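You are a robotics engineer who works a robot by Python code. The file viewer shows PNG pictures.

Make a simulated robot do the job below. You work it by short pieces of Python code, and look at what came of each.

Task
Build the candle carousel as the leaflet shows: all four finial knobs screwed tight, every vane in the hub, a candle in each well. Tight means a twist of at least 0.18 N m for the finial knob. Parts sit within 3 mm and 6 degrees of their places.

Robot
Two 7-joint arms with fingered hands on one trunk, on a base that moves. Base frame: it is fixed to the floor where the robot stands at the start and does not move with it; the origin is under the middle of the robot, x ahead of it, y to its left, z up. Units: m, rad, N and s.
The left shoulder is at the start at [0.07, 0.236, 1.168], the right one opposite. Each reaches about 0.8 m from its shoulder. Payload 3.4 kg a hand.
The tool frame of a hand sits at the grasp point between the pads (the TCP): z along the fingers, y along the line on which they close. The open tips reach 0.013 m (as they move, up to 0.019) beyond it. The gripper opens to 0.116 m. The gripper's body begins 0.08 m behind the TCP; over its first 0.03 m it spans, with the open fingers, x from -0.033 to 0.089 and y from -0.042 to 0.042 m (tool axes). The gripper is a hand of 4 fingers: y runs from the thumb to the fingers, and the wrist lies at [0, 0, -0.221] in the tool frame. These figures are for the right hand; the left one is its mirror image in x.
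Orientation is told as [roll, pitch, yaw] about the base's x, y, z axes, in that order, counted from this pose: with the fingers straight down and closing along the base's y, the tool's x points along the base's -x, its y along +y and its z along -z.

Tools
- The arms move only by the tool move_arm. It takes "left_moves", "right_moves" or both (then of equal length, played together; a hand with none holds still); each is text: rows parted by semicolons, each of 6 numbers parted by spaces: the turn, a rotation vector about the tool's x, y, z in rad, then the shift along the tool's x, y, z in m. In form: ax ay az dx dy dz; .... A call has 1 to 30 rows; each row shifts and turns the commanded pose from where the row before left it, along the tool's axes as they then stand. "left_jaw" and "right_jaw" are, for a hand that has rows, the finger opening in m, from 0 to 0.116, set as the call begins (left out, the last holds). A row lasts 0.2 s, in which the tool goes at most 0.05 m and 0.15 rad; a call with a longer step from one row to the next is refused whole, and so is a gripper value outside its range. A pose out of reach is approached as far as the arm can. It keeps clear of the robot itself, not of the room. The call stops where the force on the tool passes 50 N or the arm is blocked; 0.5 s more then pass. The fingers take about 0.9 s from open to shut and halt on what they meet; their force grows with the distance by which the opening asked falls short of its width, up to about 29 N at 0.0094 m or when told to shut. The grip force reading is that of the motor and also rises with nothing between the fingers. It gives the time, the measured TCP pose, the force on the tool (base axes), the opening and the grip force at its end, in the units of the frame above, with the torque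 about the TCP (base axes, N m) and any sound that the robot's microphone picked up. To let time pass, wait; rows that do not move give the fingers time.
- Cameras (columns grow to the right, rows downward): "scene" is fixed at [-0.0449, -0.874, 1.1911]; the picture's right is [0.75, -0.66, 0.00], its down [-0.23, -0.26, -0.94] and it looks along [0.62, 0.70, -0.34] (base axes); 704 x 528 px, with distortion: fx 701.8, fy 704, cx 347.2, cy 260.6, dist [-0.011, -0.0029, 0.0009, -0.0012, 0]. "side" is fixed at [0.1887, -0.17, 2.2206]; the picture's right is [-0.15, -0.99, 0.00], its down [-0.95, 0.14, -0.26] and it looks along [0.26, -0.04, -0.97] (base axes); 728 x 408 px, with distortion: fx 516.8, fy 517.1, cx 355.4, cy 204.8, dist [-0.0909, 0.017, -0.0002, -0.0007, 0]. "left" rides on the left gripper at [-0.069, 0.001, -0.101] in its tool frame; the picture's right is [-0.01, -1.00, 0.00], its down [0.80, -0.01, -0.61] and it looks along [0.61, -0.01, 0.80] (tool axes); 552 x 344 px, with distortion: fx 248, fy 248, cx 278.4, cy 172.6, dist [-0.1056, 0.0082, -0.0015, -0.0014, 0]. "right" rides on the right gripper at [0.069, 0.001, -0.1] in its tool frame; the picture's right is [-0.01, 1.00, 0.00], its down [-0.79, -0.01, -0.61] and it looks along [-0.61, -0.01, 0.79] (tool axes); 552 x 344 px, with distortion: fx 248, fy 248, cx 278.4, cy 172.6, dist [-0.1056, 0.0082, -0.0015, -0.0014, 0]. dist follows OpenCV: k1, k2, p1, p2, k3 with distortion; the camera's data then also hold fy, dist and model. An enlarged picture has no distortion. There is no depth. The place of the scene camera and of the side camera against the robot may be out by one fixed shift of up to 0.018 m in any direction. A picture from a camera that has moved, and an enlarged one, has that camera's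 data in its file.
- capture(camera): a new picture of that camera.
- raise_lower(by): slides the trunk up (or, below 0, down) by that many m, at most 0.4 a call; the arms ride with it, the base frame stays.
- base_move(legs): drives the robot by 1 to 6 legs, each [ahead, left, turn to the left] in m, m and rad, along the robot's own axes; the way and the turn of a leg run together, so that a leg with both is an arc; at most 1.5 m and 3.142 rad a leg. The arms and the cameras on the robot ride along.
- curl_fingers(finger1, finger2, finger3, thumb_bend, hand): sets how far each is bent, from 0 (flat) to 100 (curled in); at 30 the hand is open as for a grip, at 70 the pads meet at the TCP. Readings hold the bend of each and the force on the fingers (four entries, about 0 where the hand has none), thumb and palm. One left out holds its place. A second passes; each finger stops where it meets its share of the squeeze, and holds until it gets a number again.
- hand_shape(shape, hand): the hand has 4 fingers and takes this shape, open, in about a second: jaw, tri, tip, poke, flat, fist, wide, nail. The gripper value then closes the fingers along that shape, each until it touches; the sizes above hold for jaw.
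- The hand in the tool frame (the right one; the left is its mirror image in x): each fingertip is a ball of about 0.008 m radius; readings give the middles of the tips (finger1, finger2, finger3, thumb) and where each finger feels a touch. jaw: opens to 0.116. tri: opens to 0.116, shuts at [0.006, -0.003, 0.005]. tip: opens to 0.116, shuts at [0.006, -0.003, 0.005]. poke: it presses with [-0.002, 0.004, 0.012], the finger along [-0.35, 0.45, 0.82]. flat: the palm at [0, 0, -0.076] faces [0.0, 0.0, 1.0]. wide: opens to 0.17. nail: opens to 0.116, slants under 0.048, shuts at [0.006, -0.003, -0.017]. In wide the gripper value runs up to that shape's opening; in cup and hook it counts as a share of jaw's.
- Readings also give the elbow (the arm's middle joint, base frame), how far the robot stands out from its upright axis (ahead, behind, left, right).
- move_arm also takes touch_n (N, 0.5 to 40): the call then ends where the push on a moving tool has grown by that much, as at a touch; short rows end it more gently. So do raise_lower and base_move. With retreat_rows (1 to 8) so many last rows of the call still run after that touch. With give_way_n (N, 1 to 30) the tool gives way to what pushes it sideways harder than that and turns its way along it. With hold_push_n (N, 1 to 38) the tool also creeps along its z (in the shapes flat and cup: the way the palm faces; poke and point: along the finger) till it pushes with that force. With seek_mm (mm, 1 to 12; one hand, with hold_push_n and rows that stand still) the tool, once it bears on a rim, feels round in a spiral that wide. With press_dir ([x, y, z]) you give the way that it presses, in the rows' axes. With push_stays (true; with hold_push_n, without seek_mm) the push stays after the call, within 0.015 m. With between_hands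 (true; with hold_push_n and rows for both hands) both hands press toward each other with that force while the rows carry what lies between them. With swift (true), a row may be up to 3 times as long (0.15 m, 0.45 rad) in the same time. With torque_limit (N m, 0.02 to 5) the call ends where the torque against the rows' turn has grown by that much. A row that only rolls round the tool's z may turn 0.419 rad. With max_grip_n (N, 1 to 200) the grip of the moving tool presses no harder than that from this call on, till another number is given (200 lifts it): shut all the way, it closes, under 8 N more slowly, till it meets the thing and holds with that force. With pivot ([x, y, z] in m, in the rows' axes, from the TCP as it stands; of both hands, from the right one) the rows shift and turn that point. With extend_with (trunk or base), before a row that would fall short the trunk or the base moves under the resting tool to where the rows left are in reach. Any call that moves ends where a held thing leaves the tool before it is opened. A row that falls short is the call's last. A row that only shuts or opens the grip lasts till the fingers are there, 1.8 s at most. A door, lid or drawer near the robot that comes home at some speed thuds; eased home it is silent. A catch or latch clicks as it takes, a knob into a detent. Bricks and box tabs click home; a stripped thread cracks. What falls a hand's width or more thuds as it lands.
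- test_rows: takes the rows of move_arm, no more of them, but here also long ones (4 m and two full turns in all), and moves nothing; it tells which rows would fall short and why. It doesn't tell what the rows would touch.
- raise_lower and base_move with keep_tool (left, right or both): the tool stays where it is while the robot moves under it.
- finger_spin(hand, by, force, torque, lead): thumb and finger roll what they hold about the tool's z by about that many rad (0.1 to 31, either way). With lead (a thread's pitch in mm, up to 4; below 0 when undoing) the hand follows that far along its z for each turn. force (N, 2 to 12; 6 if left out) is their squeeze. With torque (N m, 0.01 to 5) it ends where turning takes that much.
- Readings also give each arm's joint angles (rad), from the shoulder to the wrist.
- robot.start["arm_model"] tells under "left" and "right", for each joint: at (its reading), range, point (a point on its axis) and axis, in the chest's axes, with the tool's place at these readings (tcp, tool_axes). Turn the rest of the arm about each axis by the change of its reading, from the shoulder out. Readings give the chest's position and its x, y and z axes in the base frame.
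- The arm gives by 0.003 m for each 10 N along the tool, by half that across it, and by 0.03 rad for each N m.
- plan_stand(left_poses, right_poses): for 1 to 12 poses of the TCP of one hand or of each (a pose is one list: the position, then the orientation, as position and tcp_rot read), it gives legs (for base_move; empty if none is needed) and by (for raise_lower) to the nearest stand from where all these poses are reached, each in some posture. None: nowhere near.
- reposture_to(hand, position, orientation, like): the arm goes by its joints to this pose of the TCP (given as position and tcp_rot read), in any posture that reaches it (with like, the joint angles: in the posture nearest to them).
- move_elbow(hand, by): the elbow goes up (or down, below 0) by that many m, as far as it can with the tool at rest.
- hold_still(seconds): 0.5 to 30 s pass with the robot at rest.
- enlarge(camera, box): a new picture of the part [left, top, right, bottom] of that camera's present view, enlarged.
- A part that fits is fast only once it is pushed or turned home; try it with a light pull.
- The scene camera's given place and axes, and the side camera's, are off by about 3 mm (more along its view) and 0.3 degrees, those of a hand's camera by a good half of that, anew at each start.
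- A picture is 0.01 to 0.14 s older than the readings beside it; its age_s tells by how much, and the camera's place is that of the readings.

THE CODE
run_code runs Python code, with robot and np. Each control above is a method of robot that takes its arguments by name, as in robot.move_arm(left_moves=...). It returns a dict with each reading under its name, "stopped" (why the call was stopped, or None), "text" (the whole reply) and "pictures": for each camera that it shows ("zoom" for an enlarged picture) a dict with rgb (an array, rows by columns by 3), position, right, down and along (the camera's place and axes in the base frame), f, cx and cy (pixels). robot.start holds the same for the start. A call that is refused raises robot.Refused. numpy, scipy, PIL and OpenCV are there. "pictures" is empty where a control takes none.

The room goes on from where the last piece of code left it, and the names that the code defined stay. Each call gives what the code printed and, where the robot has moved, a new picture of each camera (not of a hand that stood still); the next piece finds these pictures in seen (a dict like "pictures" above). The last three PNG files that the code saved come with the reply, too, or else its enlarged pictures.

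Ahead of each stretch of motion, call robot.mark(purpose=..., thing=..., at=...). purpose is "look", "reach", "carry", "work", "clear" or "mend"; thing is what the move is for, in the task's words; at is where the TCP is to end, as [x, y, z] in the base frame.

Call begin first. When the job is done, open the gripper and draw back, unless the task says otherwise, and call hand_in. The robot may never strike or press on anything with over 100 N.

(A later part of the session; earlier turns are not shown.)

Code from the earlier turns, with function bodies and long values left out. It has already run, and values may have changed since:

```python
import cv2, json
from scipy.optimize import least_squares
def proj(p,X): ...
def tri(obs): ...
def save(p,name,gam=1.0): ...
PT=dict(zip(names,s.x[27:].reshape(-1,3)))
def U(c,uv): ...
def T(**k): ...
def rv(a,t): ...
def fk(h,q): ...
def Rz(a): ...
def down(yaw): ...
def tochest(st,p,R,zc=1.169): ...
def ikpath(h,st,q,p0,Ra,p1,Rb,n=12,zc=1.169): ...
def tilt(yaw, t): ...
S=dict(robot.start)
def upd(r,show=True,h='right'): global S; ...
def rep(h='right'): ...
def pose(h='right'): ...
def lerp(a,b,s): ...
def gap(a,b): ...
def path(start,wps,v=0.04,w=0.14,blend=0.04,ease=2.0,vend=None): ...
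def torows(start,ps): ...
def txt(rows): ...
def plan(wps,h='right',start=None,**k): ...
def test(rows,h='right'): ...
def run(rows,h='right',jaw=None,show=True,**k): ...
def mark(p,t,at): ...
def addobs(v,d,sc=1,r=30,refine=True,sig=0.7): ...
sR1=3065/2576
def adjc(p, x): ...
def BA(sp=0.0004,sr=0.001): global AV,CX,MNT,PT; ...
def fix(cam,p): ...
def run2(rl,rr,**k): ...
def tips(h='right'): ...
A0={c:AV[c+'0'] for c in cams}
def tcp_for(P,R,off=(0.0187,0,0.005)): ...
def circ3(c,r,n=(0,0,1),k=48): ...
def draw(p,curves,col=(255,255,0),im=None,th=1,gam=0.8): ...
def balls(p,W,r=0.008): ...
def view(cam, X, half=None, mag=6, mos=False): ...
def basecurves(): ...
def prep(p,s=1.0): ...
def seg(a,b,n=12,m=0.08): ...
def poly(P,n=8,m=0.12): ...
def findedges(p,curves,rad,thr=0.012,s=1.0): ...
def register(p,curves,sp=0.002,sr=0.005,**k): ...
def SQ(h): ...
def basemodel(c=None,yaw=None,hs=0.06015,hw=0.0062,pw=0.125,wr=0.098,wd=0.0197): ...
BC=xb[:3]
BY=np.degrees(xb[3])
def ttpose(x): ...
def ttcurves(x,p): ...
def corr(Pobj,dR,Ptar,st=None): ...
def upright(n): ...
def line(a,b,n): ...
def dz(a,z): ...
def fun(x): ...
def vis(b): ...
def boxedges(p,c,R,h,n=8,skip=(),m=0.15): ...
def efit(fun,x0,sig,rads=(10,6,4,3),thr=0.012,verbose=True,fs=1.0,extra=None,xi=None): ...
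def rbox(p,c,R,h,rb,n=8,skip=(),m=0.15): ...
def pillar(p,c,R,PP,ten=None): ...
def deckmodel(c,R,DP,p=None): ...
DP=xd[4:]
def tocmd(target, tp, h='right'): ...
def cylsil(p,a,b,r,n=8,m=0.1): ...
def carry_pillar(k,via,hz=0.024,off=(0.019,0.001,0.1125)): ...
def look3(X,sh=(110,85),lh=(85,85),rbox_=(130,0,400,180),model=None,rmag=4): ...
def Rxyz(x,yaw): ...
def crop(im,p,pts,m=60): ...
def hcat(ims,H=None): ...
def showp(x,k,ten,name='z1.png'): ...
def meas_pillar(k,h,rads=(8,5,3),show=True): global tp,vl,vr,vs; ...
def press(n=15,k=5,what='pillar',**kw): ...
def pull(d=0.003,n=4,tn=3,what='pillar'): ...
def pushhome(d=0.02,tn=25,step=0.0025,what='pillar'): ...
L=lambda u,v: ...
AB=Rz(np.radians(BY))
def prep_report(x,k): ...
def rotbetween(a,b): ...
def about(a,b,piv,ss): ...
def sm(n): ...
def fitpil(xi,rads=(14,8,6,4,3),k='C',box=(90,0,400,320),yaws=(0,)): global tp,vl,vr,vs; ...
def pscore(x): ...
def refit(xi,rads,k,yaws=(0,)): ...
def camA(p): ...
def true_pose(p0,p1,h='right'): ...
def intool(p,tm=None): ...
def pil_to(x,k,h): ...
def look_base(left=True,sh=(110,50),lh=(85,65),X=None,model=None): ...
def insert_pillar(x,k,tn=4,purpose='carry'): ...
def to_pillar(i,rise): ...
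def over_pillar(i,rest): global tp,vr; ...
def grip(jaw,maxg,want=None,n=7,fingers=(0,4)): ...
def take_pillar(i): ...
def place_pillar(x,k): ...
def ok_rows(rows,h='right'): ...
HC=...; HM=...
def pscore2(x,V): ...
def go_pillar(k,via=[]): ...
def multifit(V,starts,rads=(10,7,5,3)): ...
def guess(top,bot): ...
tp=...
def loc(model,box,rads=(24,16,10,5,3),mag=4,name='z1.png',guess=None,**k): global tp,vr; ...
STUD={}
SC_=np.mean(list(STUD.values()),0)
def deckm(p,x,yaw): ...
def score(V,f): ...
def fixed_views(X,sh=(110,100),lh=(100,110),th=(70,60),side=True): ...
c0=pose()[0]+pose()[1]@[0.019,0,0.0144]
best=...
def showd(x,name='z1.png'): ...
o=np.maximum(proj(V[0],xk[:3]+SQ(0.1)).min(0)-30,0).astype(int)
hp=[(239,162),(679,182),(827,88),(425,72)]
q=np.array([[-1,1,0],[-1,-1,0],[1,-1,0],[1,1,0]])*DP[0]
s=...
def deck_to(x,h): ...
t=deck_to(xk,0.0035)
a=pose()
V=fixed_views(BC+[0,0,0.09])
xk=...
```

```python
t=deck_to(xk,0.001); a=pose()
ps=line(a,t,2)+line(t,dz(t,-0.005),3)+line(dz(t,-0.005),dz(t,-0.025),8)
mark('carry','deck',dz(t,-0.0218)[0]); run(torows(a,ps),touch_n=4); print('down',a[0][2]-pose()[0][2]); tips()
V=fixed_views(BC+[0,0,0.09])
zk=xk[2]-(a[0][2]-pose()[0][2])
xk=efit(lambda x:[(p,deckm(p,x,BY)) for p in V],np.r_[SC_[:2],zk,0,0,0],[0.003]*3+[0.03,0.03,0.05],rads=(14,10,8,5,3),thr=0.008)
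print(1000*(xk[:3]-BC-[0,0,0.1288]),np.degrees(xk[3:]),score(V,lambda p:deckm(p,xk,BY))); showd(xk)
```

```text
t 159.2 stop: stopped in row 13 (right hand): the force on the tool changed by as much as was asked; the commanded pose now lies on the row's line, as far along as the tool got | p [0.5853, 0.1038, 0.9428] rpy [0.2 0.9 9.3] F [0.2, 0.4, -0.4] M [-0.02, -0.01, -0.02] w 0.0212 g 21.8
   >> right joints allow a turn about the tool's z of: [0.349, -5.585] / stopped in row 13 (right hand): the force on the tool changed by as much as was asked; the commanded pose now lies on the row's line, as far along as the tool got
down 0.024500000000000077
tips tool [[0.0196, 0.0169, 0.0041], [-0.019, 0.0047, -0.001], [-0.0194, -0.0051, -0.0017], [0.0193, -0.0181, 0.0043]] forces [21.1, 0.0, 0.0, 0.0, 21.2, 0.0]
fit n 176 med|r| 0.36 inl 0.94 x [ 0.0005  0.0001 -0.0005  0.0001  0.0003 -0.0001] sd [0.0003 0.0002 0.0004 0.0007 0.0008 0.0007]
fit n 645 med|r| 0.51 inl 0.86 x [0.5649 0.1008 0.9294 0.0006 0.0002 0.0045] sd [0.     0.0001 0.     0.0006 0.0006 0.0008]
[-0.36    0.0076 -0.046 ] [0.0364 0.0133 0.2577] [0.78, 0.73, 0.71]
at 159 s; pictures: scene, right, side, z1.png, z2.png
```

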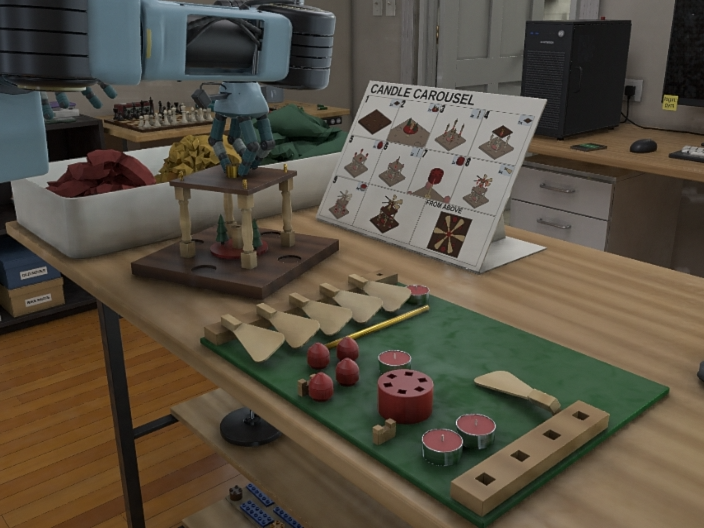

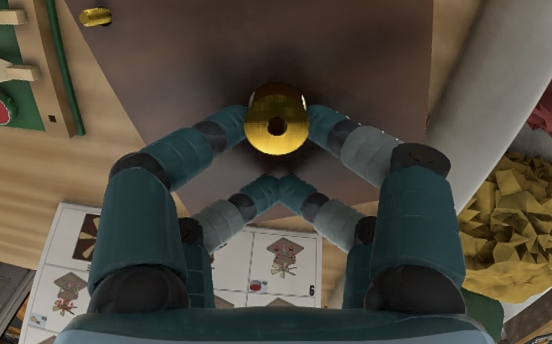

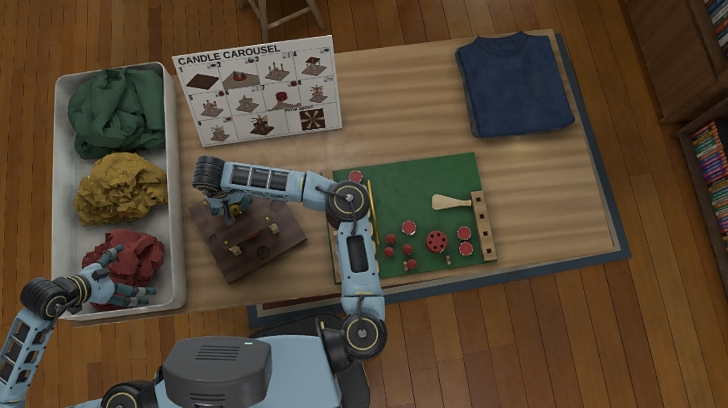

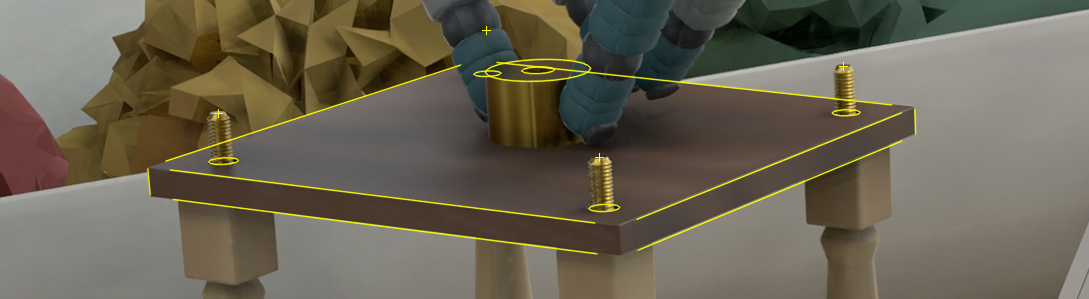

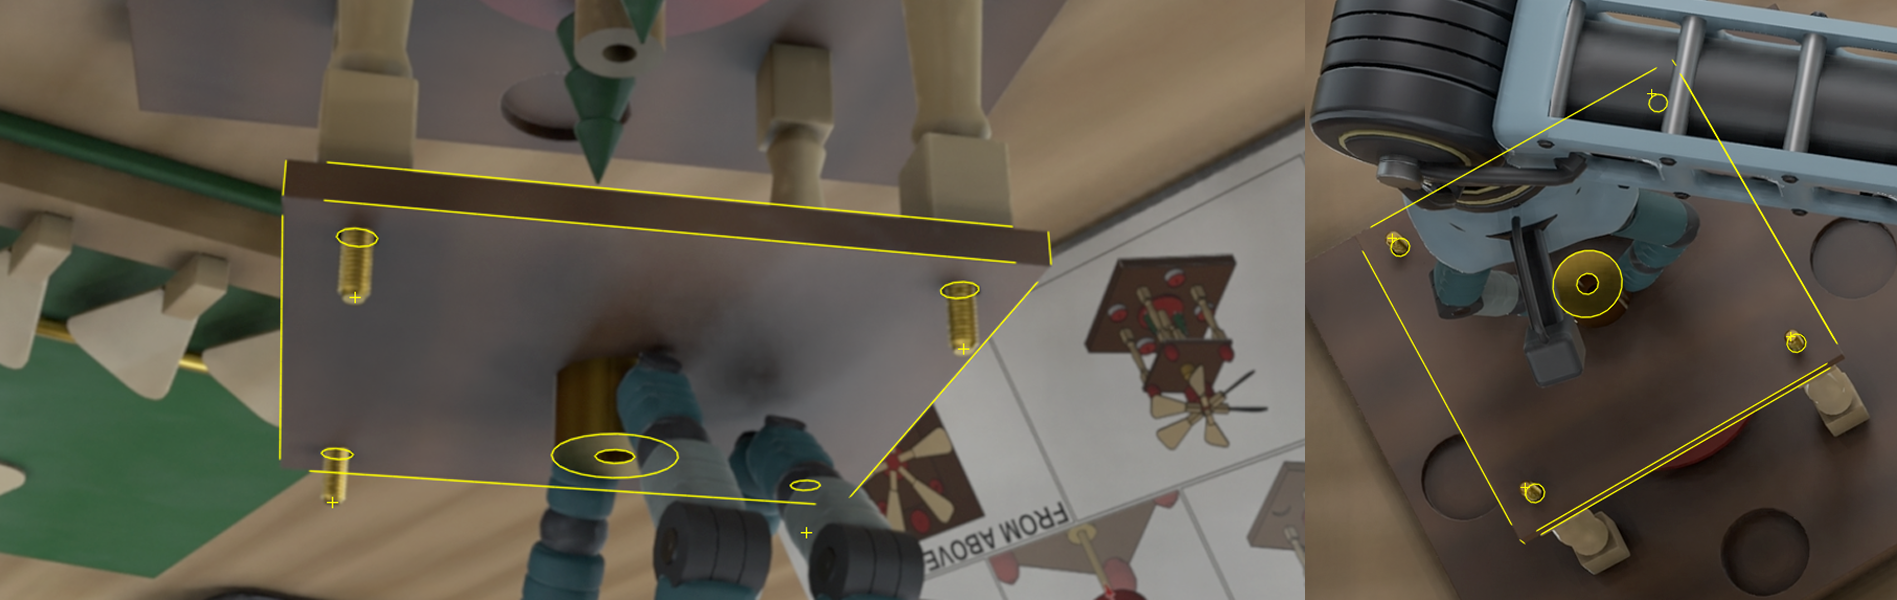

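```python
DK=xk.copy(); DKM=deckmodel(DK[:3],Rxyz(DK[3:],BY),DP)
ZM=0.7877
def conesil(p,a,b,ra,rb,n=6,m=0.12):
    L=np.linalg.norm(b-a); ax=(b-a)/L; v=p['position']-a; hz=v@ax; v=v-ax*hz; D=np.linalg.norm(v); v/=D; w=np.cross(ax,v)
    s=(ra+(rb-ra)/L*hz)/D
    if not vis(abs(s)<0.93): return []
    s=np.clip(s,-0.99,0.99); c=np.sqrt(1-s*s)
    return [seg(a+ra*(s*v+k*c*w),b+rb*(s*v+k*c*w),n,m) for k in(-1,1)]
def arc(p,c,r,n,side,span=60,k=10):
    v=p['position']-c; v=v-n*(v@n); v/=np.linalg.norm(v); w=np.cross(n,v)
    return np.array([c+r*(side*np.cos(a)*v+np.sin(a)*w) for a in np.radians(np.linspace(-span,span,k))])
KP=np.array([0.0100,0.0127,0.005,0.013,0.0125,0.0185,0.0028,0.029])
def knob(p,c,n,KP):
    r0,r1,z1,r2,r3,z3,r4,z4=KP
    cur=conesil(p,c+n*z1,c+n*0.0115,r1,r2)+conesil(p,c+n*0.0115,c+n*z3,r2,r3)+conesil(p,c+n*z3,c+n*z4,r3,r4,n=8,m=0.2)
    cur.append(circ3(c+n*z4,r4,n,k=10))
    el=(p['position']-c)@n/np.linalg.norm(p['position']-c)
    if vis(el<0.65): cur.append(arc(p,c,r0,n,1,50))
    else: cur.append(arc(p,c+n*z1,r1,n,1,60))
    return cur
KN={k:np.r_[PT[k][:2],ZM] for k in('k0','k1','k2','k3')}; ez=np.array([0,0,1.])
ev=[AV['scene0'],AV['right0'],AV['left0']]; prep(ev[2])
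xq=efit(lambda x:[(e,sum([knob(e,np.r_[x[2*i:2*i+2],x[8]],ez,x[9:]) for i in range(4)],[])) for e in ev],np.r_[np.concatenate([KN[k][:2] for k in KN]),ZM,KP],[0.0005]*8+[0.0003]+[0.001]*8,rads=(6,4,3),thr=0.008)
KP=xq[9:]; KN={k:np.r_[xq[2*i:2*i+2],xq[8]] for i,k in enumerate(KN)}; print(KN,KP)
e=ev[0]; im=crop(draw(e,sum([knob(e,KN[k],ez,KP) for k in KN],[])),e,[KN[k]+[0,0,dz_] for k in KN for dz_ in(0,0.03)],110); save(cv2.resize(im,None,fx=1.6,fy=1.6,interpolation=cv2.INTER_CUBIC),'z1.png')
def handcaps(wA,wB=None):
    caps=[]; wB=wA if wB is None else wB
    for sx,w in((0.019,wA),(-0.019,wB)):
        for sy in(-1,1):
            b=np.array([0.03,-0.073]); t=np.array([w/2+0.008,0.005]); d=t-b; D=np.linalg.norm(d); aa=(0.045**2-0.0445**2+D*D)/(2*D); hh=np.sqrt(max(0.045**2-aa*aa,0))
            kn=b+d*aa/D+hh*np.array([d[1],-d[0]])/D
            P=lambda q:np.array([sx,sy*q[0],q[1]])
            caps+=[(P(b),P(kn),0.0115),(P(kn),P((kn+t)/2),0.0095),(P((kn+t)/2),P(t),0.0085)]
    for sx in(-0.017,0.017): caps+=[(np.array([sx,-0.03,-0.093]),np.array([sx,0.03,-0.093]),0.018)]
    caps+=[(np.array([0,0,-0.115]),np.array([0,0,-0.19]),0.04),(np.array([0,0,-0.221]),np.array([0,0,-0.222]),0.06),(np.array([0.03,0,-0.11]),np.array([0.074,0,-0.108]),0.021),(np.array([-0.045,0,-0.1]),np.array([-0.045,0,-0.12]),0.022)]
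    return caps
def clearance(pz,caps,cloud):
    Q=(cloud-pz[0])@pz[1]; m=1
    for a,b,r in caps:
        d=b-a; t=np.clip((Q-a)@d/(d@d),0,1); m=min(m,np.linalg.norm(Q-a-t[:,None]*d,axis=1).min()-r)
    return m
def cylcloud(c,prof,k=24):
    out=[]
    for (r0,z0),(r1,z1) in zip(prof[:-1],prof[1:]):
        for s in np.linspace(0,1,max(2,int(np.hypot(r1-r0,z1-z0)/0.003)+1)): out.append(circ3(c+[0,0,z0+(z1-z0)*s],max(1e-4,r0+(r1-r0)*s),k=k))
    return np.vstack(out)
def boxcloud(c,R,h,st=0.003):
    g=np.stack(np.meshgrid(*[np.linspace(-a,a,max(2,int(2*a/st)+1)) for a in h]),-1).reshape(-1,3); g=g[(np.abs(g)>=np.array(h)-1e-9).any(1)]; return c+g@R.T
CAN={k:np.r_[T(**o)[:2],ZM] for k,o in dict(cA=dict(scene=(1238,647),side=(1453,497),right=(912,567)),cB=dict(scene=(1453,1013),side=(1798,626),right=(437,353)),cC=dict(scene=(1604,942),side=(1788,532),right=(451,476)),cD=dict(scene=(1334,346),side=(1131,191),right=(1198,885))).items()}; print(CAN)
cr=[T(scene=(823,765),right=(1020,243))[:3],T(scene=(872,742),right=(1016,299))[:3],T(scene=(1163,972),right=(607,244))[:3],T(scene=(1219,944),right=(613,299))[:3]]; print(cr)
CL={k:cylcloud(KN[k],[(0.013,0),(0.013,0.0185),(0.003,0.029),(0,0.029)]) for k in KN}
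CL.update({k:cylcloud(CAN[k],[(0.019,0),(0.019,0.0155),(0.001,0.0155),(0.001,0.021)]) for k in CAN})
CL['hub']=cylcloud(np.r_[HC[:2],ZM],[(0.029,0),(0.029,0.032),(0,0.032)],k=48)
for i in(0,2): CL[f'cr{i}']=boxcloud(np.r_[(cr[i]+cr[i+1])[:2]/2,(cr[i][2]+ZM)/2],Rz(0),[0.013,0.0042,(cr[i][2]-ZM)/2])
CL['shaft']=boxcloud(np.array([0.5455,-0.259,ZM+0.004]),Rz(0),[0.095,0.004,0.004])
CL['vanes']=boxcloud(np.array([0.5,-0.195,0.812]),Rz(0),[0.135,0.056,0.02],0.005)
left=list(KN)
for k in ['k1','k2','k3','k0']:
    cloud=np.vstack([v for n,v in CL.items() if n not in KN or (n in left and n!=k)])
    row=[]
    for yw in range(-30,300,15):
        R=down(yw); pz=(tcp_for(KN[k]+[0,0,0.012],R,(0.019,0,0.0045)),R)
        row.append((yw,round(1000*min(clearance(pz,handcaps(0.034),cloud),clearance(pz,handcaps(0.02,0),cloud)))))
    print(k,row); left.remove(k)
```

```text
fit n 576 med|r| 0.53 inl 0.86 x [ 0.3812 -0.34    0.424  -0.3346  0.4243 -0.2824  0.4601 -0.2942  0.7877  0.0104  0.0133  0.0047  0.0136  0.0128  0.02    0.0029  0.029 ] sd [0.0001 0.0001 0.0001 0.0001 0.0001 0.0001 0.0001 0.0001 0.0002 0.0003 0.0001 0.0003 0.0001 0.0001 0.0003 0.0001 0.0002]
{'k0': array([ 0.3812, -0.34  ,  0.7877]), 'k1': array([ 0.424 , -0.3346,  0.7877]), 'k2': array([ 0.4243, -0.2824,  0.7877]), 'k3': array([ 0.4601, -0.2942,  0.7877])} [0.0104 0.0133 0.0047 0.0136 0.0128 0.02   0.0029 0.029 ]
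{'cA': array([ 0.4837, -0.3503,  0.7877]), 'cB': array([ 0.4002, -0.4971,  0.7877]), 'cC': array([ 0.4445, -0.5012,  0.7877]), 'cD': array([ 0.6541, -0.224 ,  0.7877])}
[array([ 0.3685, -0.3228,  0.8053]), array([ 0.3853, -0.3222,  0.8056]), array([ 0.3677, -0.4426,  0.8055]), array([ 0.385 , -0.4426,  0.8053])]
k1 [(-30, -6), (-15, -2), (0, -8), (15, -8), (30, -8), (45, -8), (60, -7), (75, -8), (90, -8), (105, -8), (120, -7), (135, -8), (150, -8), (165, -8), (180, -7), (195, -8), (210, -8), (225, -8), (240, -8), (255, -3), (270, -7), (285, -7)]
k2 [(-30, -9), (-15, -9), (0, -9), (15, -10), (30, -10), (45, -10), (60, -10), (75, -10), (90, -9), (105, -11), (120, -9), (135, -9), (150, -11), (165, -9), (180, -10), (195, -8), (210, -8), (225, -8), (240, -8), (255, -8), (270, -8), (285, -4)]
k3 [(-30, -7), (-15, -8), (0, -9), (15, -9), (30, -9), (45, -10), (60, -9), (75, -9), (90, -6), (105, -9), (120, -9), (135, -11), (150, -9), (165, -8), (180, -9), (195, -8), (210, -7), (225, -2), (240, -7), (255, -7), (270, -8), (285, -5)]
k0 [(-30, -7), (-15, -8), (0, -7), (15, -7), (30, -7), (45, -8), (60, -5), (75, 0), (90, 5), (105, 4), (120, 0), (135, -4), (150, -7), (165, -8), (180, -7), (195, -7), (210, -7), (225, -8), (240, -5), (255, -1), (270, 3), (285, 4)]
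at 159 s; pictures: z1.png
```

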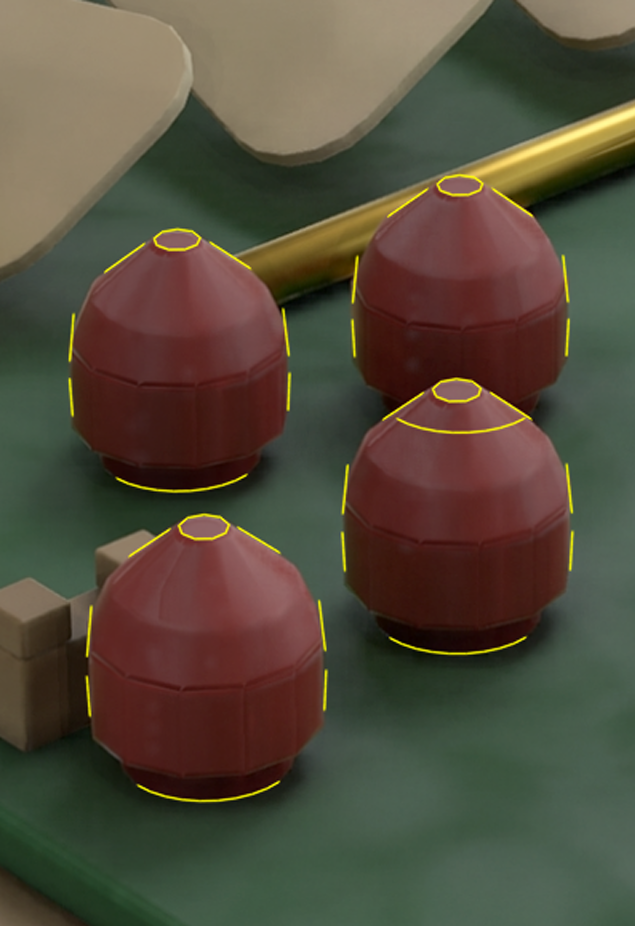

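```python
A1=AV['right1']; U1=lambda uv:(np.array(uv,float)+.5)*sR1-.5
def TT_(**k):
    o=[(A1,U1(uv)) if c=='r1' else (A0[c],U(c,uv)) for c,uv in k.items()]; X,r=tri(o); return np.r_[X,r.max()]
print(TT_(scene=(457,477),side=(1031,783),r1=(2467,373)),TT_(scene=(491,467),side=(1029,753),r1=(2446,427)),TT_(scene=(552,508),side=(1100,745),r1=(2320,402)),TT_(scene=(518,518),side=(1101,776),r1=(2335,346)),sep='\n')
print('blade',TT_(scene=(628,682),side=(1250,786),r1=(2062,221)),TT_(scene=(735,560),side=(1245,692),r1=(2035,428)))
e=A0['scene']; save(cv2.resize(draw(e,[])[590:960,560:1050],None,fx=2,fy=2,interpolation=cv2.INTER_CUBIC),'z1.png')
save(cv2.resize(draw(A1,[])[230:560,2330:2980],None,fx=1.6,fy=1.6,interpolation=cv2.INTER_CUBIC),'z2.png')
vv=view('scene',[0.545,-0.49,0.8]); save(vv,'z3.png',0.8)
```

```text
[ 0.3811 -0.1376  0.8155  0.0014]
[ 0.3932 -0.138   0.8155  0.0003]
[ 0.3924 -0.1702  0.8141  0.0007]
[ 0.3802 -0.1698  0.8139  0.002 ]
blade [ 0.3676 -0.2371  0.7941  0.0025] [ 0.4062 -0.2381  0.8181  0.0015]
at 159 s; pictures: z1.png, z2.png, z3.png
```

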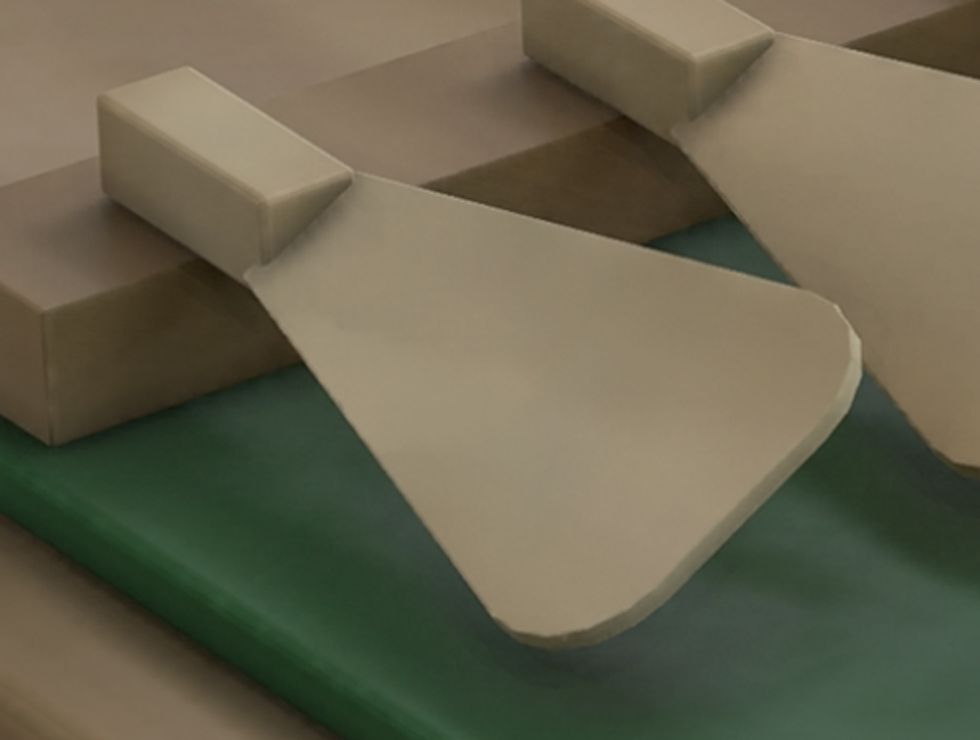

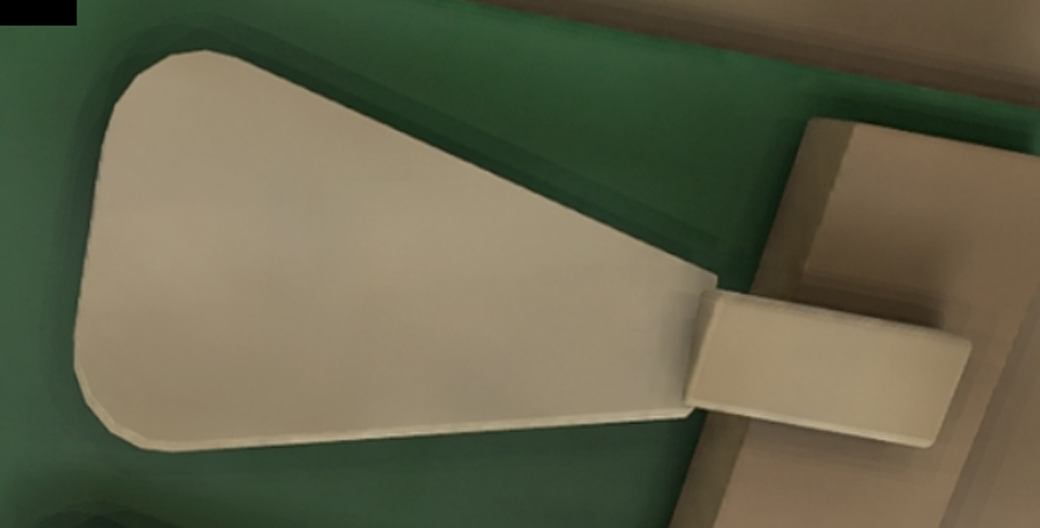

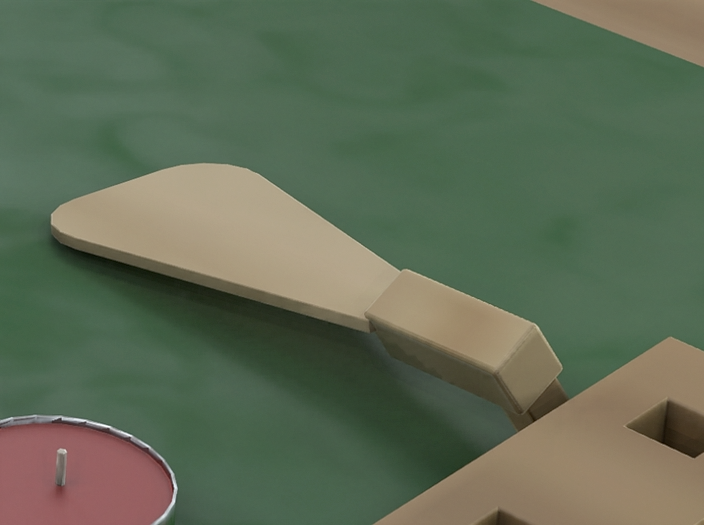

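```python
VP=np.array([-0.006,0.027,0.0062,0.012, 0.008,0.108,0.027,0.012,np.radians(32),0.006,0.003])
def blade_outline(VP,n=10):
    x0,x1,w,hh,b0,x2,b1,rc,ph,zb,th=VP
    d=np.array([x2-x1,b1-b0]); L=np.linalg.norm(d); d/=L; nn=np.array([-d[1],d[0]]); al=np.arctan2(nn[1],nn[0])
    cx=x2-rc; cy=b0+(d[1]/d[0])*(cx-x1)-rc/nn[1]
    out=[]
    for sg in(1,-1):
        f=np.array([1,sg]); p0=np.array([x1,b0]); p1=np.array([cx,cy])+rc*nn
        out.append((seg(p0,p1,n,0.06)*f,nn*f))
        aa=np.linspace(al,0,8)[1:-1]
        for part in(aa[:3],aa[3:]): out.append(((np.array([cx,cy])+rc*np.stack([np.cos(part),np.sin(part)],1))*f,np.array([np.cos(part.mean()),np.sin(part.mean())])*f))
    out.append((seg(np.array([x2,cy]),np.array([x2,-cy]),7,0.05),np.array([1.,0])))
    return out
VT=[0.004,0.012]
def vane(p,c,R,VP,ten=None,block=True):
    x0,x1,w,hh,b0,x2,b1,rc,ph,zb,th=VP
    cur=rbox(p,c+R@[(x0+x1)/2,0,hh/2],R,[(x1-x0)/2,w,hh/2],0.0007,n=7) if block else []
    Rb=R@rv([1,0,0],ph); o=c+R@[0,0,zb]; cam=Rb.T@(p['position']-o)
    for q,nn in blade_outline(VP):
        s=1 if vis(cam[2]>0) else -1
        if vis((cam[:2]-q.mean(0))@nn>0): s=-s
        cur.append(o+np.c_[q,np.full(len(q),s*th/2)]@Rb.T)
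    if ten is not None: cur+=rbox(p,c-R[:,2]*ten[1]/2,R,[ten[0],ten[0],ten[1]/2],0.0004,skip=('top',),n=5,m=0.2)
    return cur
RKZ=PT['rk'][2]
x0=np.r_[np.concatenate([[PT['rk'][0]-0.054*(5-i),-0.1435,RKZ,0,0,0] for i in range(5)]),VP]
ev=[AV['scene0'],AV['right1'],AV['side0'],AV['left0']]
def funv(x): return [(e,sum([vane(e,x[6*i:6*i+3],Rxyz(x[6*i+3:6*i+6],-90.4),x[30:]) for i in range(5)],[])) for e in ev]
xv=efit(funv,x0,[0.002,0.0005,0.0005,0.02,0.02,0.02]*5+[0.002]*8+[0.05,0.001,0.0005],rads=(16,10,6,4,3),thr=0.008,verbose=False)
VP=xv[30:]; VR=xv[:30].reshape(5,6); print(VR,VP,np.degrees(VP[8]),score(ev,lambda e:funv(xv)[[id(a) for a in ev].index(id(e))][1]))
e=ev[0]; save(draw(e,funv(xv)[0][1])[340:960,560:1800],'z1.png')
e=ev[1]; save(draw(e,funv(xv)[1][1])[230:1400,2150:2980],'z2.png')
```

```text
[[ 0.3874 -0.1425  0.8036  0.0301 -0.0037 -0.0009]
 [ 0.4415 -0.143   0.8038  0.0287 -0.0041  0.0003]
 [ 0.4956 -0.1436  0.804   0.0298 -0.0027  0.0002]
 [ 0.5497 -0.144   0.8041  0.0305 -0.0028  0.0001]
 [ 0.6039 -0.1444  0.8041  0.0304 -0.0004 -0.0008]] [-0.0055  0.0273  0.006   0.012   0.0084  0.1047  0.026   0.0123  0.5189  0.0057  0.0024] 29.730227141139153 [0.72, 0.85, 0.98, 0.7]
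at 159 s; pictures: z1.png, z2.png
```

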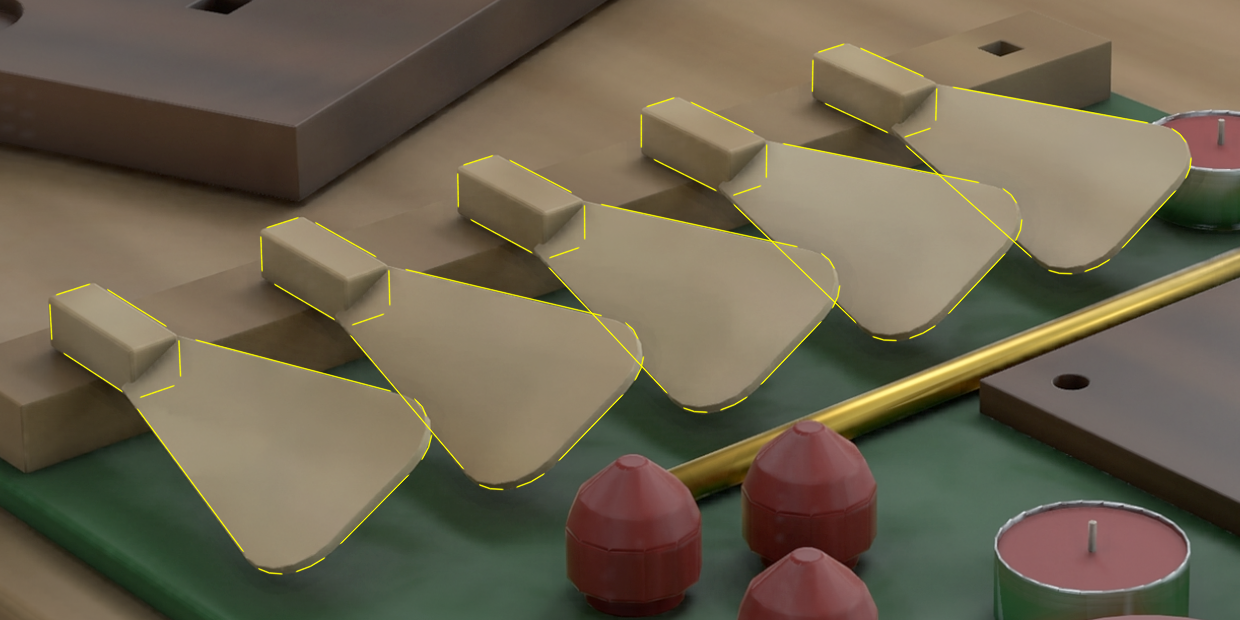

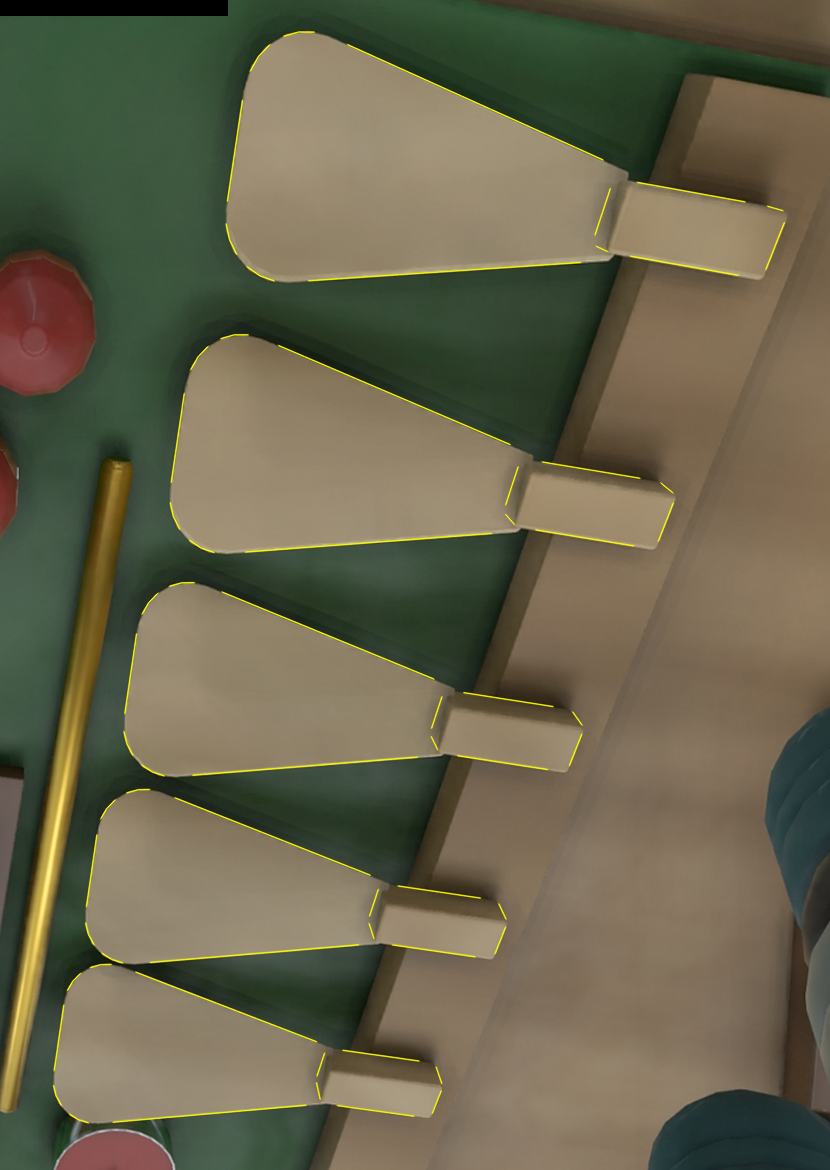

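```python
def vanecloud(c,R):
    x0,x1,w,hh,b0,x2,b1,rc,ph,zb,th=VP
    g=np.array([[x,s*min(b0+(b1-b0)*(x-x1)/(x2-x1),(b1-rc-0.003)+np.sqrt(max(0,rc*rc-max(0,x-(x2-rc))**2))),z] for x in np.linspace(x1,x2,26) for s in np.linspace(-1,1,13) for z in(-th/2,th/2)])
    return np.vstack([c+R@[0,0,zb]+g@(R@rv([1,0,0],ph)).T,boxcloud(c+R@[(x0+x1)/2,0,hh/2],R,[(x1-x0)/2,w,hh/2])])
CL.pop('vanes',None)
for i in range(5): CL[f'v{i}']=vanecloud(VR[i,:3],Rxyz(VR[i,3:],-90.4))
import itertools
yws=np.arange(-30,305,5); tab={}
for k in KN:
    for n,v in CL.items():
        if n==k: continue
        if np.linalg.norm(v[:,:2]-KN[k][:2],axis=1).min()>0.09: continue
        tab[k,n]=np.array([min(clearance((tcp_for(KN[k]+[0,0,0.0108],down(y),(0.019,0,0.0045)),down(y)),c,v) for c in(handcaps(0.032),handcaps(0.02,0))) for y in yws])
def best(k,gone):
    m=np.min([t for (a,n),t in tab.items() if a==k and n not in gone],0); o=np.argsort(-m)[:3]; return [(int(yws[i]),round(1000*m[i],1)) for i in o]
for k in KN:
    for r_ in range(4):
        for gone in itertools.combinations([q for q in KN if q!=k],r_): print(k,gone,best(k,gone))
```

```text
k0 () [(125, np.float64(-1.8)), (250, np.float64(-1.9)), (70, np.float64(-1.9))]
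k0 ('k1',) [(275, np.float64(5.9)), (280, np.float64(5.1)), (285, np.float64(3.8))]
k0 ('k2',) [(125, np.float64(-1.8)), (250, np.float64(-1.9)), (70, np.float64(-1.9))]
k0 ('k3',) [(125, np.float64(-1.8)), (250, np.float64(-1.9)), (70, np.float64(-1.9))]
k0 ('k1', 'k2') [(95, np.float64(6.4)), (275, np.float64(5.9)), (280, np.float64(5.1))]
k0 ('k1', 'k3') [(275, np.float64(5.9)), (280, np.float64(5.1)), (285, np.float64(3.8))]
k0 ('k2', 'k3') [(125, np.float64(-1.8)), (250, np.float64(-1.9)), (70, np.float64(-1.9))]
k0 ('k1', 'k2', 'k3') [(95, np.float64(6.4)), (275, np.float64(5.9)), (280, np.float64(5.1))]
k1 () [(-15, np.float64(-2.2)), (250, np.float64(-2.5)), (255, np.float64(-3.3))]
k1 ('k0',) [(275, np.float64(2.9)), (280, np.float64(1.9)), (270, np.float64(0.5))]
k1 ('k2',) [(-15, np.float64(-2.2)), (250, np.float64(-2.5)), (255, np.float64(-3.3))]
k1 ('k3',) [(-15, np.float64(-2.2)), (250, np.float64(-2.5)), (255, np.float64(-3.3))]
k1 ('k0', 'k2') [(275, np.float64(2.9)), (280, np.float64(1.9)), (270, np.float64(0.5))]
k1 ('k0', 'k3') [(275, np.float64(2.9)), (280, np.float64(1.9)), (270, np.float64(0.5))]
k1 ('k2', 'k3') [(50, np.float64(1.8)), (55, np.float64(0.8)), (60, np.float64(-0.7))]
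k1 ('k0', 'k2', 'k3') [(100, np.float64(5.4)), (105, np.float64(4.3)), (95, np.float64(2.9))]
k2 () [(200, np.float64(-1.6)), (135, np.float64(-2.5)), (205, np.float64(-2.8))]
k2 ('k0',) [(200, np.float64(-1.6)), (135, np.float64(-2.5)), (205, np.float64(-2.8))]
k2 ('k1',) [(220, np.float64(-1.5)), (200, np.float64(-1.6)), (135, np.float64(-2.5))]
k2 ('k3',) [(200, np.float64(-1.6)), (-15, np.float64(-2.1)), (-20, np.float64(-2.1))]
k2 ('k0', 'k1') [(220, np.float64(-1.5)), (200, np.float64(-1.6)), (135, np.float64(-2.5))]
k2 ('k0', 'k3') [(200, np.float64(-1.6)), (-15, np.float64(-2.1)), (-20, np.float64(-2.1))]
k2 ('k1', 'k3') [(285, np.float64(3.8)), (290, np.float64(3.3)), (230, np.float64(2.7))]
k2 ('k0', 'k1', 'k3') [(285, np.float64(5.1)), (290, np.float64(3.3)), (230, np.float64(2.7))]
k3 () [(-5, np.float64(-1.1)), (0, np.float64(-1.2)), (295, np.float64(-3.4))]
k3 ('k0',) [(-5, np.float64(-1.1)), (0, np.float64(-1.2)), (295, np.float64(-3.4))]
k3 ('k1',) [(-5, np.float64(-1.1)), (0, np.float64(-1.2)), (220, np.float64(-3.1))]
k3 ('k2',) [(165, np.float64(-0.4)), (-5, np.float64(-1.1)), (0, np.float64(-1.2))]
k3 ('k0', 'k1') [(-5, np.float64(-1.1)), (0, np.float64(-1.2)), (220, np.float64(-3.1))]
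k3 ('k0', 'k2') [(165, np.float64(-0.4)), (-5, np.float64(-1.1)), (0, np.float64(-1.2))]
k3 ('k1', 'k2') [(220, np.float64(5.7)), (215, np.float64(3.8)), (225, np.float64(3.2))]
k3 ('k0', 'k1', 'k2') [(220, np.float64(5.7)), (215, np.float64(3.8)), (225, np.float64(3.2))]
at 159 s; pictures: none, as the robot has not moved
```

```python
def leanR(yaw,t): return down(yaw)@rv([0,1,0],np.radians(-t))   # wrist leans to the camera side, far pair rises
print(leanR(0,10)@[-0.038,0,0], leanR(0,10)@[0,0,-0.221])
def kclear(k,gone,y,t,detail=False,w=0.032):
    R=leanR(y,t); pz=(tcp_for(KN[k]+[0,0,0.0108],R,(0.019,0,0.0045)),R); out={}
    for n,v in CL.items():
        if n==k or n in gone or (k,n) not in tab: continue
        out[n]=min(clearance(pz,c,v) for c in(handcaps(w),handcaps(0.02,0)))
    return {n:round(1000*float(c),1) for n,c in out.items() if c<0.004} if detail else min(out.values())
for k,gone in [('k0',()),('k1',()),('k2',()),('k3',()),('k2',('k0','k1')),('k3',('k0','k1')),('k1',('k3',)),('k1',('k2',))]:
    for t in (0,5,10,15,20):
        m=np.array([kclear(k,gone,y,t) for y in yws]); i=m.argmax(); print(k,gone,t,yws[i],round(1000*m[i],1),kclear(k,gone,yws[i],t,True))
```

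```text
[0.0374 0.     0.0066] [-0.0384  0.      0.2176]
k0 () 0 125 -1.8 {'k1': 0.3, 'cr0': -1.8}
k0 () 5 300 -1.4 {'k1': -1.4, 'cr0': -0.3}
k0 () 10 300 -0.8 {'k1': -0.8, 'cr0': -0.3}
k0 () 15 300 -0.3 {'k1': -0.1, 'cr0': -0.3}
k0 () 20 75 0.0 {'k1': 0.2, 'cr0': 0.0}
k1 () 0 -15 -2.2 {'k2': 1.8, 'k3': 0.5, 'cA': -2.2, 'hub': 1.0}
k1 () 5 -15 -2.1 {'k2': 1.3, 'k3': 1.6, 'cA': -2.1, 'hub': 2.4}
k1 () 10 -15 -1.7 {'k2': 0.6, 'k3': 2.9, 'cA': -1.7, 'hub': 3.7}
k1 () 15 -15 -0.1 {'k2': -0.1, 'cA': 0.1}
k1 () 20 -25 1.5 {'k2': 1.5, 'cA': 1.7, 'hub': 3.3}
k2 () 0 200 -1.6 {'k0': 2.5, 'k1': 3.9, 'cr0': -1.6, 'v0': -1.5}
k2 () 5 200 -1.5 {'cr0': -1.5, 'v0': -0.5}
k2 () 10 130 -0.4 {'shaft': -0.0, 'v0': 0.0, 'v1': -0.4}
k2 () 15 185 0.2 {'k1': 0.6, 'cr0': 0.2, 'v0': 2.5, 'v1': 1.0}
k2 () 20 200 2.1 {'cr0': 2.1, 'v0': 3.0}
k3 () 0 -5 -1.1 {'cA': -0.7, 'shaft': -1.1, 'v1': 3.2, 'v2': 3.3}
k3 () 5 -5 -1.1 {'cA': 1.0, 'shaft': -1.1, 'v1': 1.9}
k3 () 10 25 0.2 {'cA': 3.6, 'shaft': 0.5, 'v2': 0.2}
k3 () 15 30 1.2 {'k2': 1.2, 'cA': 3.3, 'shaft': 2.3, 'v2': 1.6}
k3 () 20 25 1.1 {'k2': 2.5, 'cA': 3.1, 'shaft': 1.1}
k2 ('k0', 'k1') 0 220 -1.5 {'k3': -1.5, 'cr0': 3.2, 'v0': -0.2}
k2 ('k0', 'k1') 5 200 -1.5 {'cr0': -1.5, 'v0': -0.5}
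k2 ('k0', 'k1') 10 130 -0.4 {'shaft': -0.0, 'v0': 0.0, 'v1': -0.4}
k2 ('k0', 'k1') 15 185 0.2 {'cr0': 0.2, 'v0': 2.5, 'v1': 1.0}
k2 ('k0', 'k1') 20 200 2.1 {'cr0': 2.1, 'v0': 3.0}
k3 ('k0', 'k1') 0 -5 -1.1 {'cA': -0.7, 'shaft': -1.1, 'v1': 3.2, 'v2': 3.3}
k3 ('k0', 'k1') 5 -5 -1.1 {'cA': 1.0, 'shaft': -1.1, 'v1': 1.9}
k3 ('k0', 'k1') 10 25 0.2 {'cA': 3.6, 'shaft': 0.5, 'v2': 0.2}
k3 ('k0', 'k1') 15 30 1.2 {'k2': 1.2, 'cA': 3.3, 'shaft': 2.3, 'v2': 1.6}
k3 ('k0', 'k1') 20 25 1.1 {'k2': 2.5, 'cA': 3.1, 'shaft': 1.1}
k1 ('k3',) 0 -15 -2.2 {'k2': 1.8, 'cA': -2.2, 'hub': 1.0}
k1 ('k3',) 5 -15 -2.1 {'k2': 1.3, 'cA': -2.1, 'hub': 2.4}
k1 ('k3',) 10 -15 -1.7 {'k2': 0.6, 'cA': -1.7, 'hub': 3.7}
k1 ('k3',) 15 -15 -0.1 {'k2': -0.1, 'cA': 0.1}
k1 ('k3',) 20 -25 1.5 {'k2': 1.5, 'cA': 1.7, 'hub': 3.3}
k1 ('k2',) 0 -15 -2.2 {'k3': 0.5, 'cA': -2.2, 'hub': 1.0}
k1 ('k2',) 5 -15 -2.1 {'k3': 1.6, 'cA': -2.1, 'hub': 2.4}
k1 ('k2',) 10 -15 -1.7 {'k3': 2.9, 'cA': -1.7, 'hub': 3.7}
k1 ('k2',) 15 -15 0.1 {'cA': 0.1}
k1 ('k2',) 20 -15 2.8 {'cA': 2.8}
at 159 s; pictures: none, as the robot has not moved
```

```python
def kdetail(k,gone,y,w=0.030,off=0.0,zg=0.0112):
    R=down(y); pz=(tcp_for(KN[k]+[0,0,zg],R,(0.019,off,0.0045)),R); out={}
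    c1,c2=handcaps(w),handcaps(0.02,0)
    for n,v in CL.items():
        if n==k or n in gone or (k,n) not in tab: continue
        for nm,c in(('A',c1[:6]),('Bo',c1[6:12]),('Bc',c2[6:12])): out[n+nm]=clearance(pz,c,v)
    return out
for k,gone in [('k0',()),('k1',()),('k2',()),('k3',()),('k2',('k0','k1')),('k3',('k0','k1')),('k1',('k0',))]:
    res_=[]
    for y in range(-30,305,3):
        d=kdetail(k,gone,y); res_.append((min(d.values()),y,{n:round(1000*float(c),1) for n,c in d.items() if c<0.002}))
    res_.sort(key=lambda r:-r[0]); print(k,gone)
    for r_ in res_[:3]: print('    ',r_[1],round(1000*r_[0],1),r_[2])
```

```text
k0 ()
     126 1.1 {'k1A': 1.1, 'cr0A': 1.4}
     129 0.7 {'cr0A': 0.7}
     132 0.1 {'cr0A': 0.1}
k1 ()
     249 -1.7 {'k0A': 0.8, 'k0Bo': -1.7, 'hubBo': -1.1, 'hubBc': 0.1, 'cr0A': -1.5}
     252 -1.9 {'k0A': -0.6, 'k0Bo': 0.4, 'hubBo': 0.9, 'hubBc': 1.2, 'cr0A': -1.9}
     -15 -2.2 {'k3Bo': 1.3, 'cABc': -2.2, 'hubBo': 1.7}
k2 ()
     201 -1.3 {'cr0Bo': -1.3, 'cr0Bc': 0.3, 'v0A': -1.3}
     204 -2.0 {'cr0Bo': 0.6, 'cr0Bc': 0.3, 'v0A': -2.0}
     207 -2.3 {'k1Bo': 0.4, 'cr0Bc': 0.6, 'v0A': -2.3}
k3 ()
     -3 -0.1 {'cABo': 1.5, 'shaftA': -0.1, 'shaftBo': 1.5}
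     0 -0.2 {'shaftA': -0.2, 'shaftBo': -0.2}
     -6 -0.4 {'cABo': -0.4, 'shaftA': -0.1}
k2 ('k0', 'k1')
     219 -0.8 {'k3A': -0.8, 'v0A': -0.3}
     201 -1.3 {'cr0Bo': -1.3, 'cr0Bc': 0.3, 'v0A': -1.3}
     216 -1.5 {'k3A': 0.7, 'v0A': -1.5}
k3 ('k0', 'k1')
     -3 -0.1 {'cABo': 1.5, 'shaftA': -0.1, 'shaftBo': 1.5}
     0 -0.2 {'shaftA': -0.2, 'shaftBo': -0.2}
     -6 -0.4 {'cABo': -0.4, 'shaftA': -0.1}
k1 ('k0',)
     276 3.7 {}
     279 3.4 {}
     273 2.3 {}
at 159 s; pictures: none, as the robot has not moved
```

```python
GONE=set()
def matmodel(p):
    cur=[]
    for k in KN:
        if k not in GONE: cur+=knob(p,KN[k],ez,KP)
    for i in range(5):
        if f'v{i}' not in GONE: cur+=vane(p,VR[i,:3],Rxyz(VR[i,3:],-90.4),VP)
    if 'hub' not in GONE: cur+=HM
    for k in CAN:
        if k not in GONE: cur.append(circ3(CAN[k]+[0,0,0.0155],0.0188,k=24))
    return [c for c in cur if ((c-p['position'])@p['along']).min()>0.03]
def kpose(k,yaw,zg=0.0112): R=down(yaw); return (tcp_for(KN[k]+[0,0,zg],R,(0.019,0,0.0045)),R)
p,R=pose(); g=kpose('k0',126)
rows=[np.zeros(6)]*2+plan([(p+[0,0,0.04],R,0.015),([0.50,-0.10,0.985],down(60)),(g[0]+[0,0,0.10],g[1],0.035),(g[0]+[0,0,0.04],g[1])],blend=0.08)
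if ok_rows(rows):
    mark('reach','finial knob',g[0]+[0,0,0.04]); run(rows,jaw=0.04)
    loc(matmodel,(60,0,500,240)); print(tp[1].T@(KN['k0']-tp[0]))
```

```text
right hand would fall short: row 15, 16, 17, 18, 19 (row 15: joint 4 at its end (1 is at the shoulder); short by 0.012 m and 0.052 rad; another posture of the arm reaches the last pose; with extend_with the robot looks for a place from which the rows are in reach)
right fingertips at the last pose, as now bent (base frame): [[0.366, -0.35, 0.84], [0.354, -0.312, 0.845], [0.362, -0.306, 0.845], [0.394, -0.329, 0.84]]
at 159 s; pictures: scene, side
```

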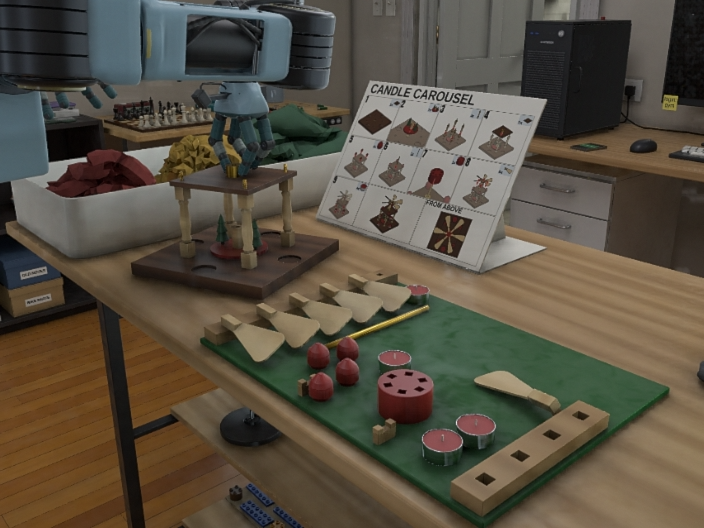

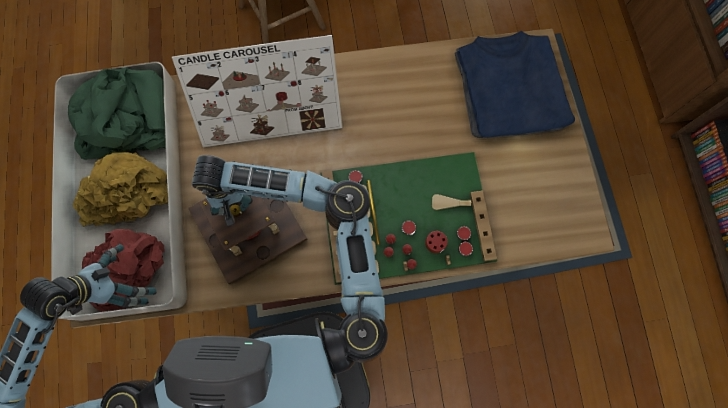

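```python
a=robot.capture(camera='scene')['pictures']['scene']; b=robot.capture(camera='side')['pictures']['side']
from PIL import Image
Image.fromarray(a['rgb']).resize((1408,1056),Image.LANCZOS).save('z1.png'); Image.fromarray(b['rgb']).resize((1456,816),Image.LANCZOS).save('z2.png')
```

```text
at 159 s; pictures: z1.png, z2.png
```

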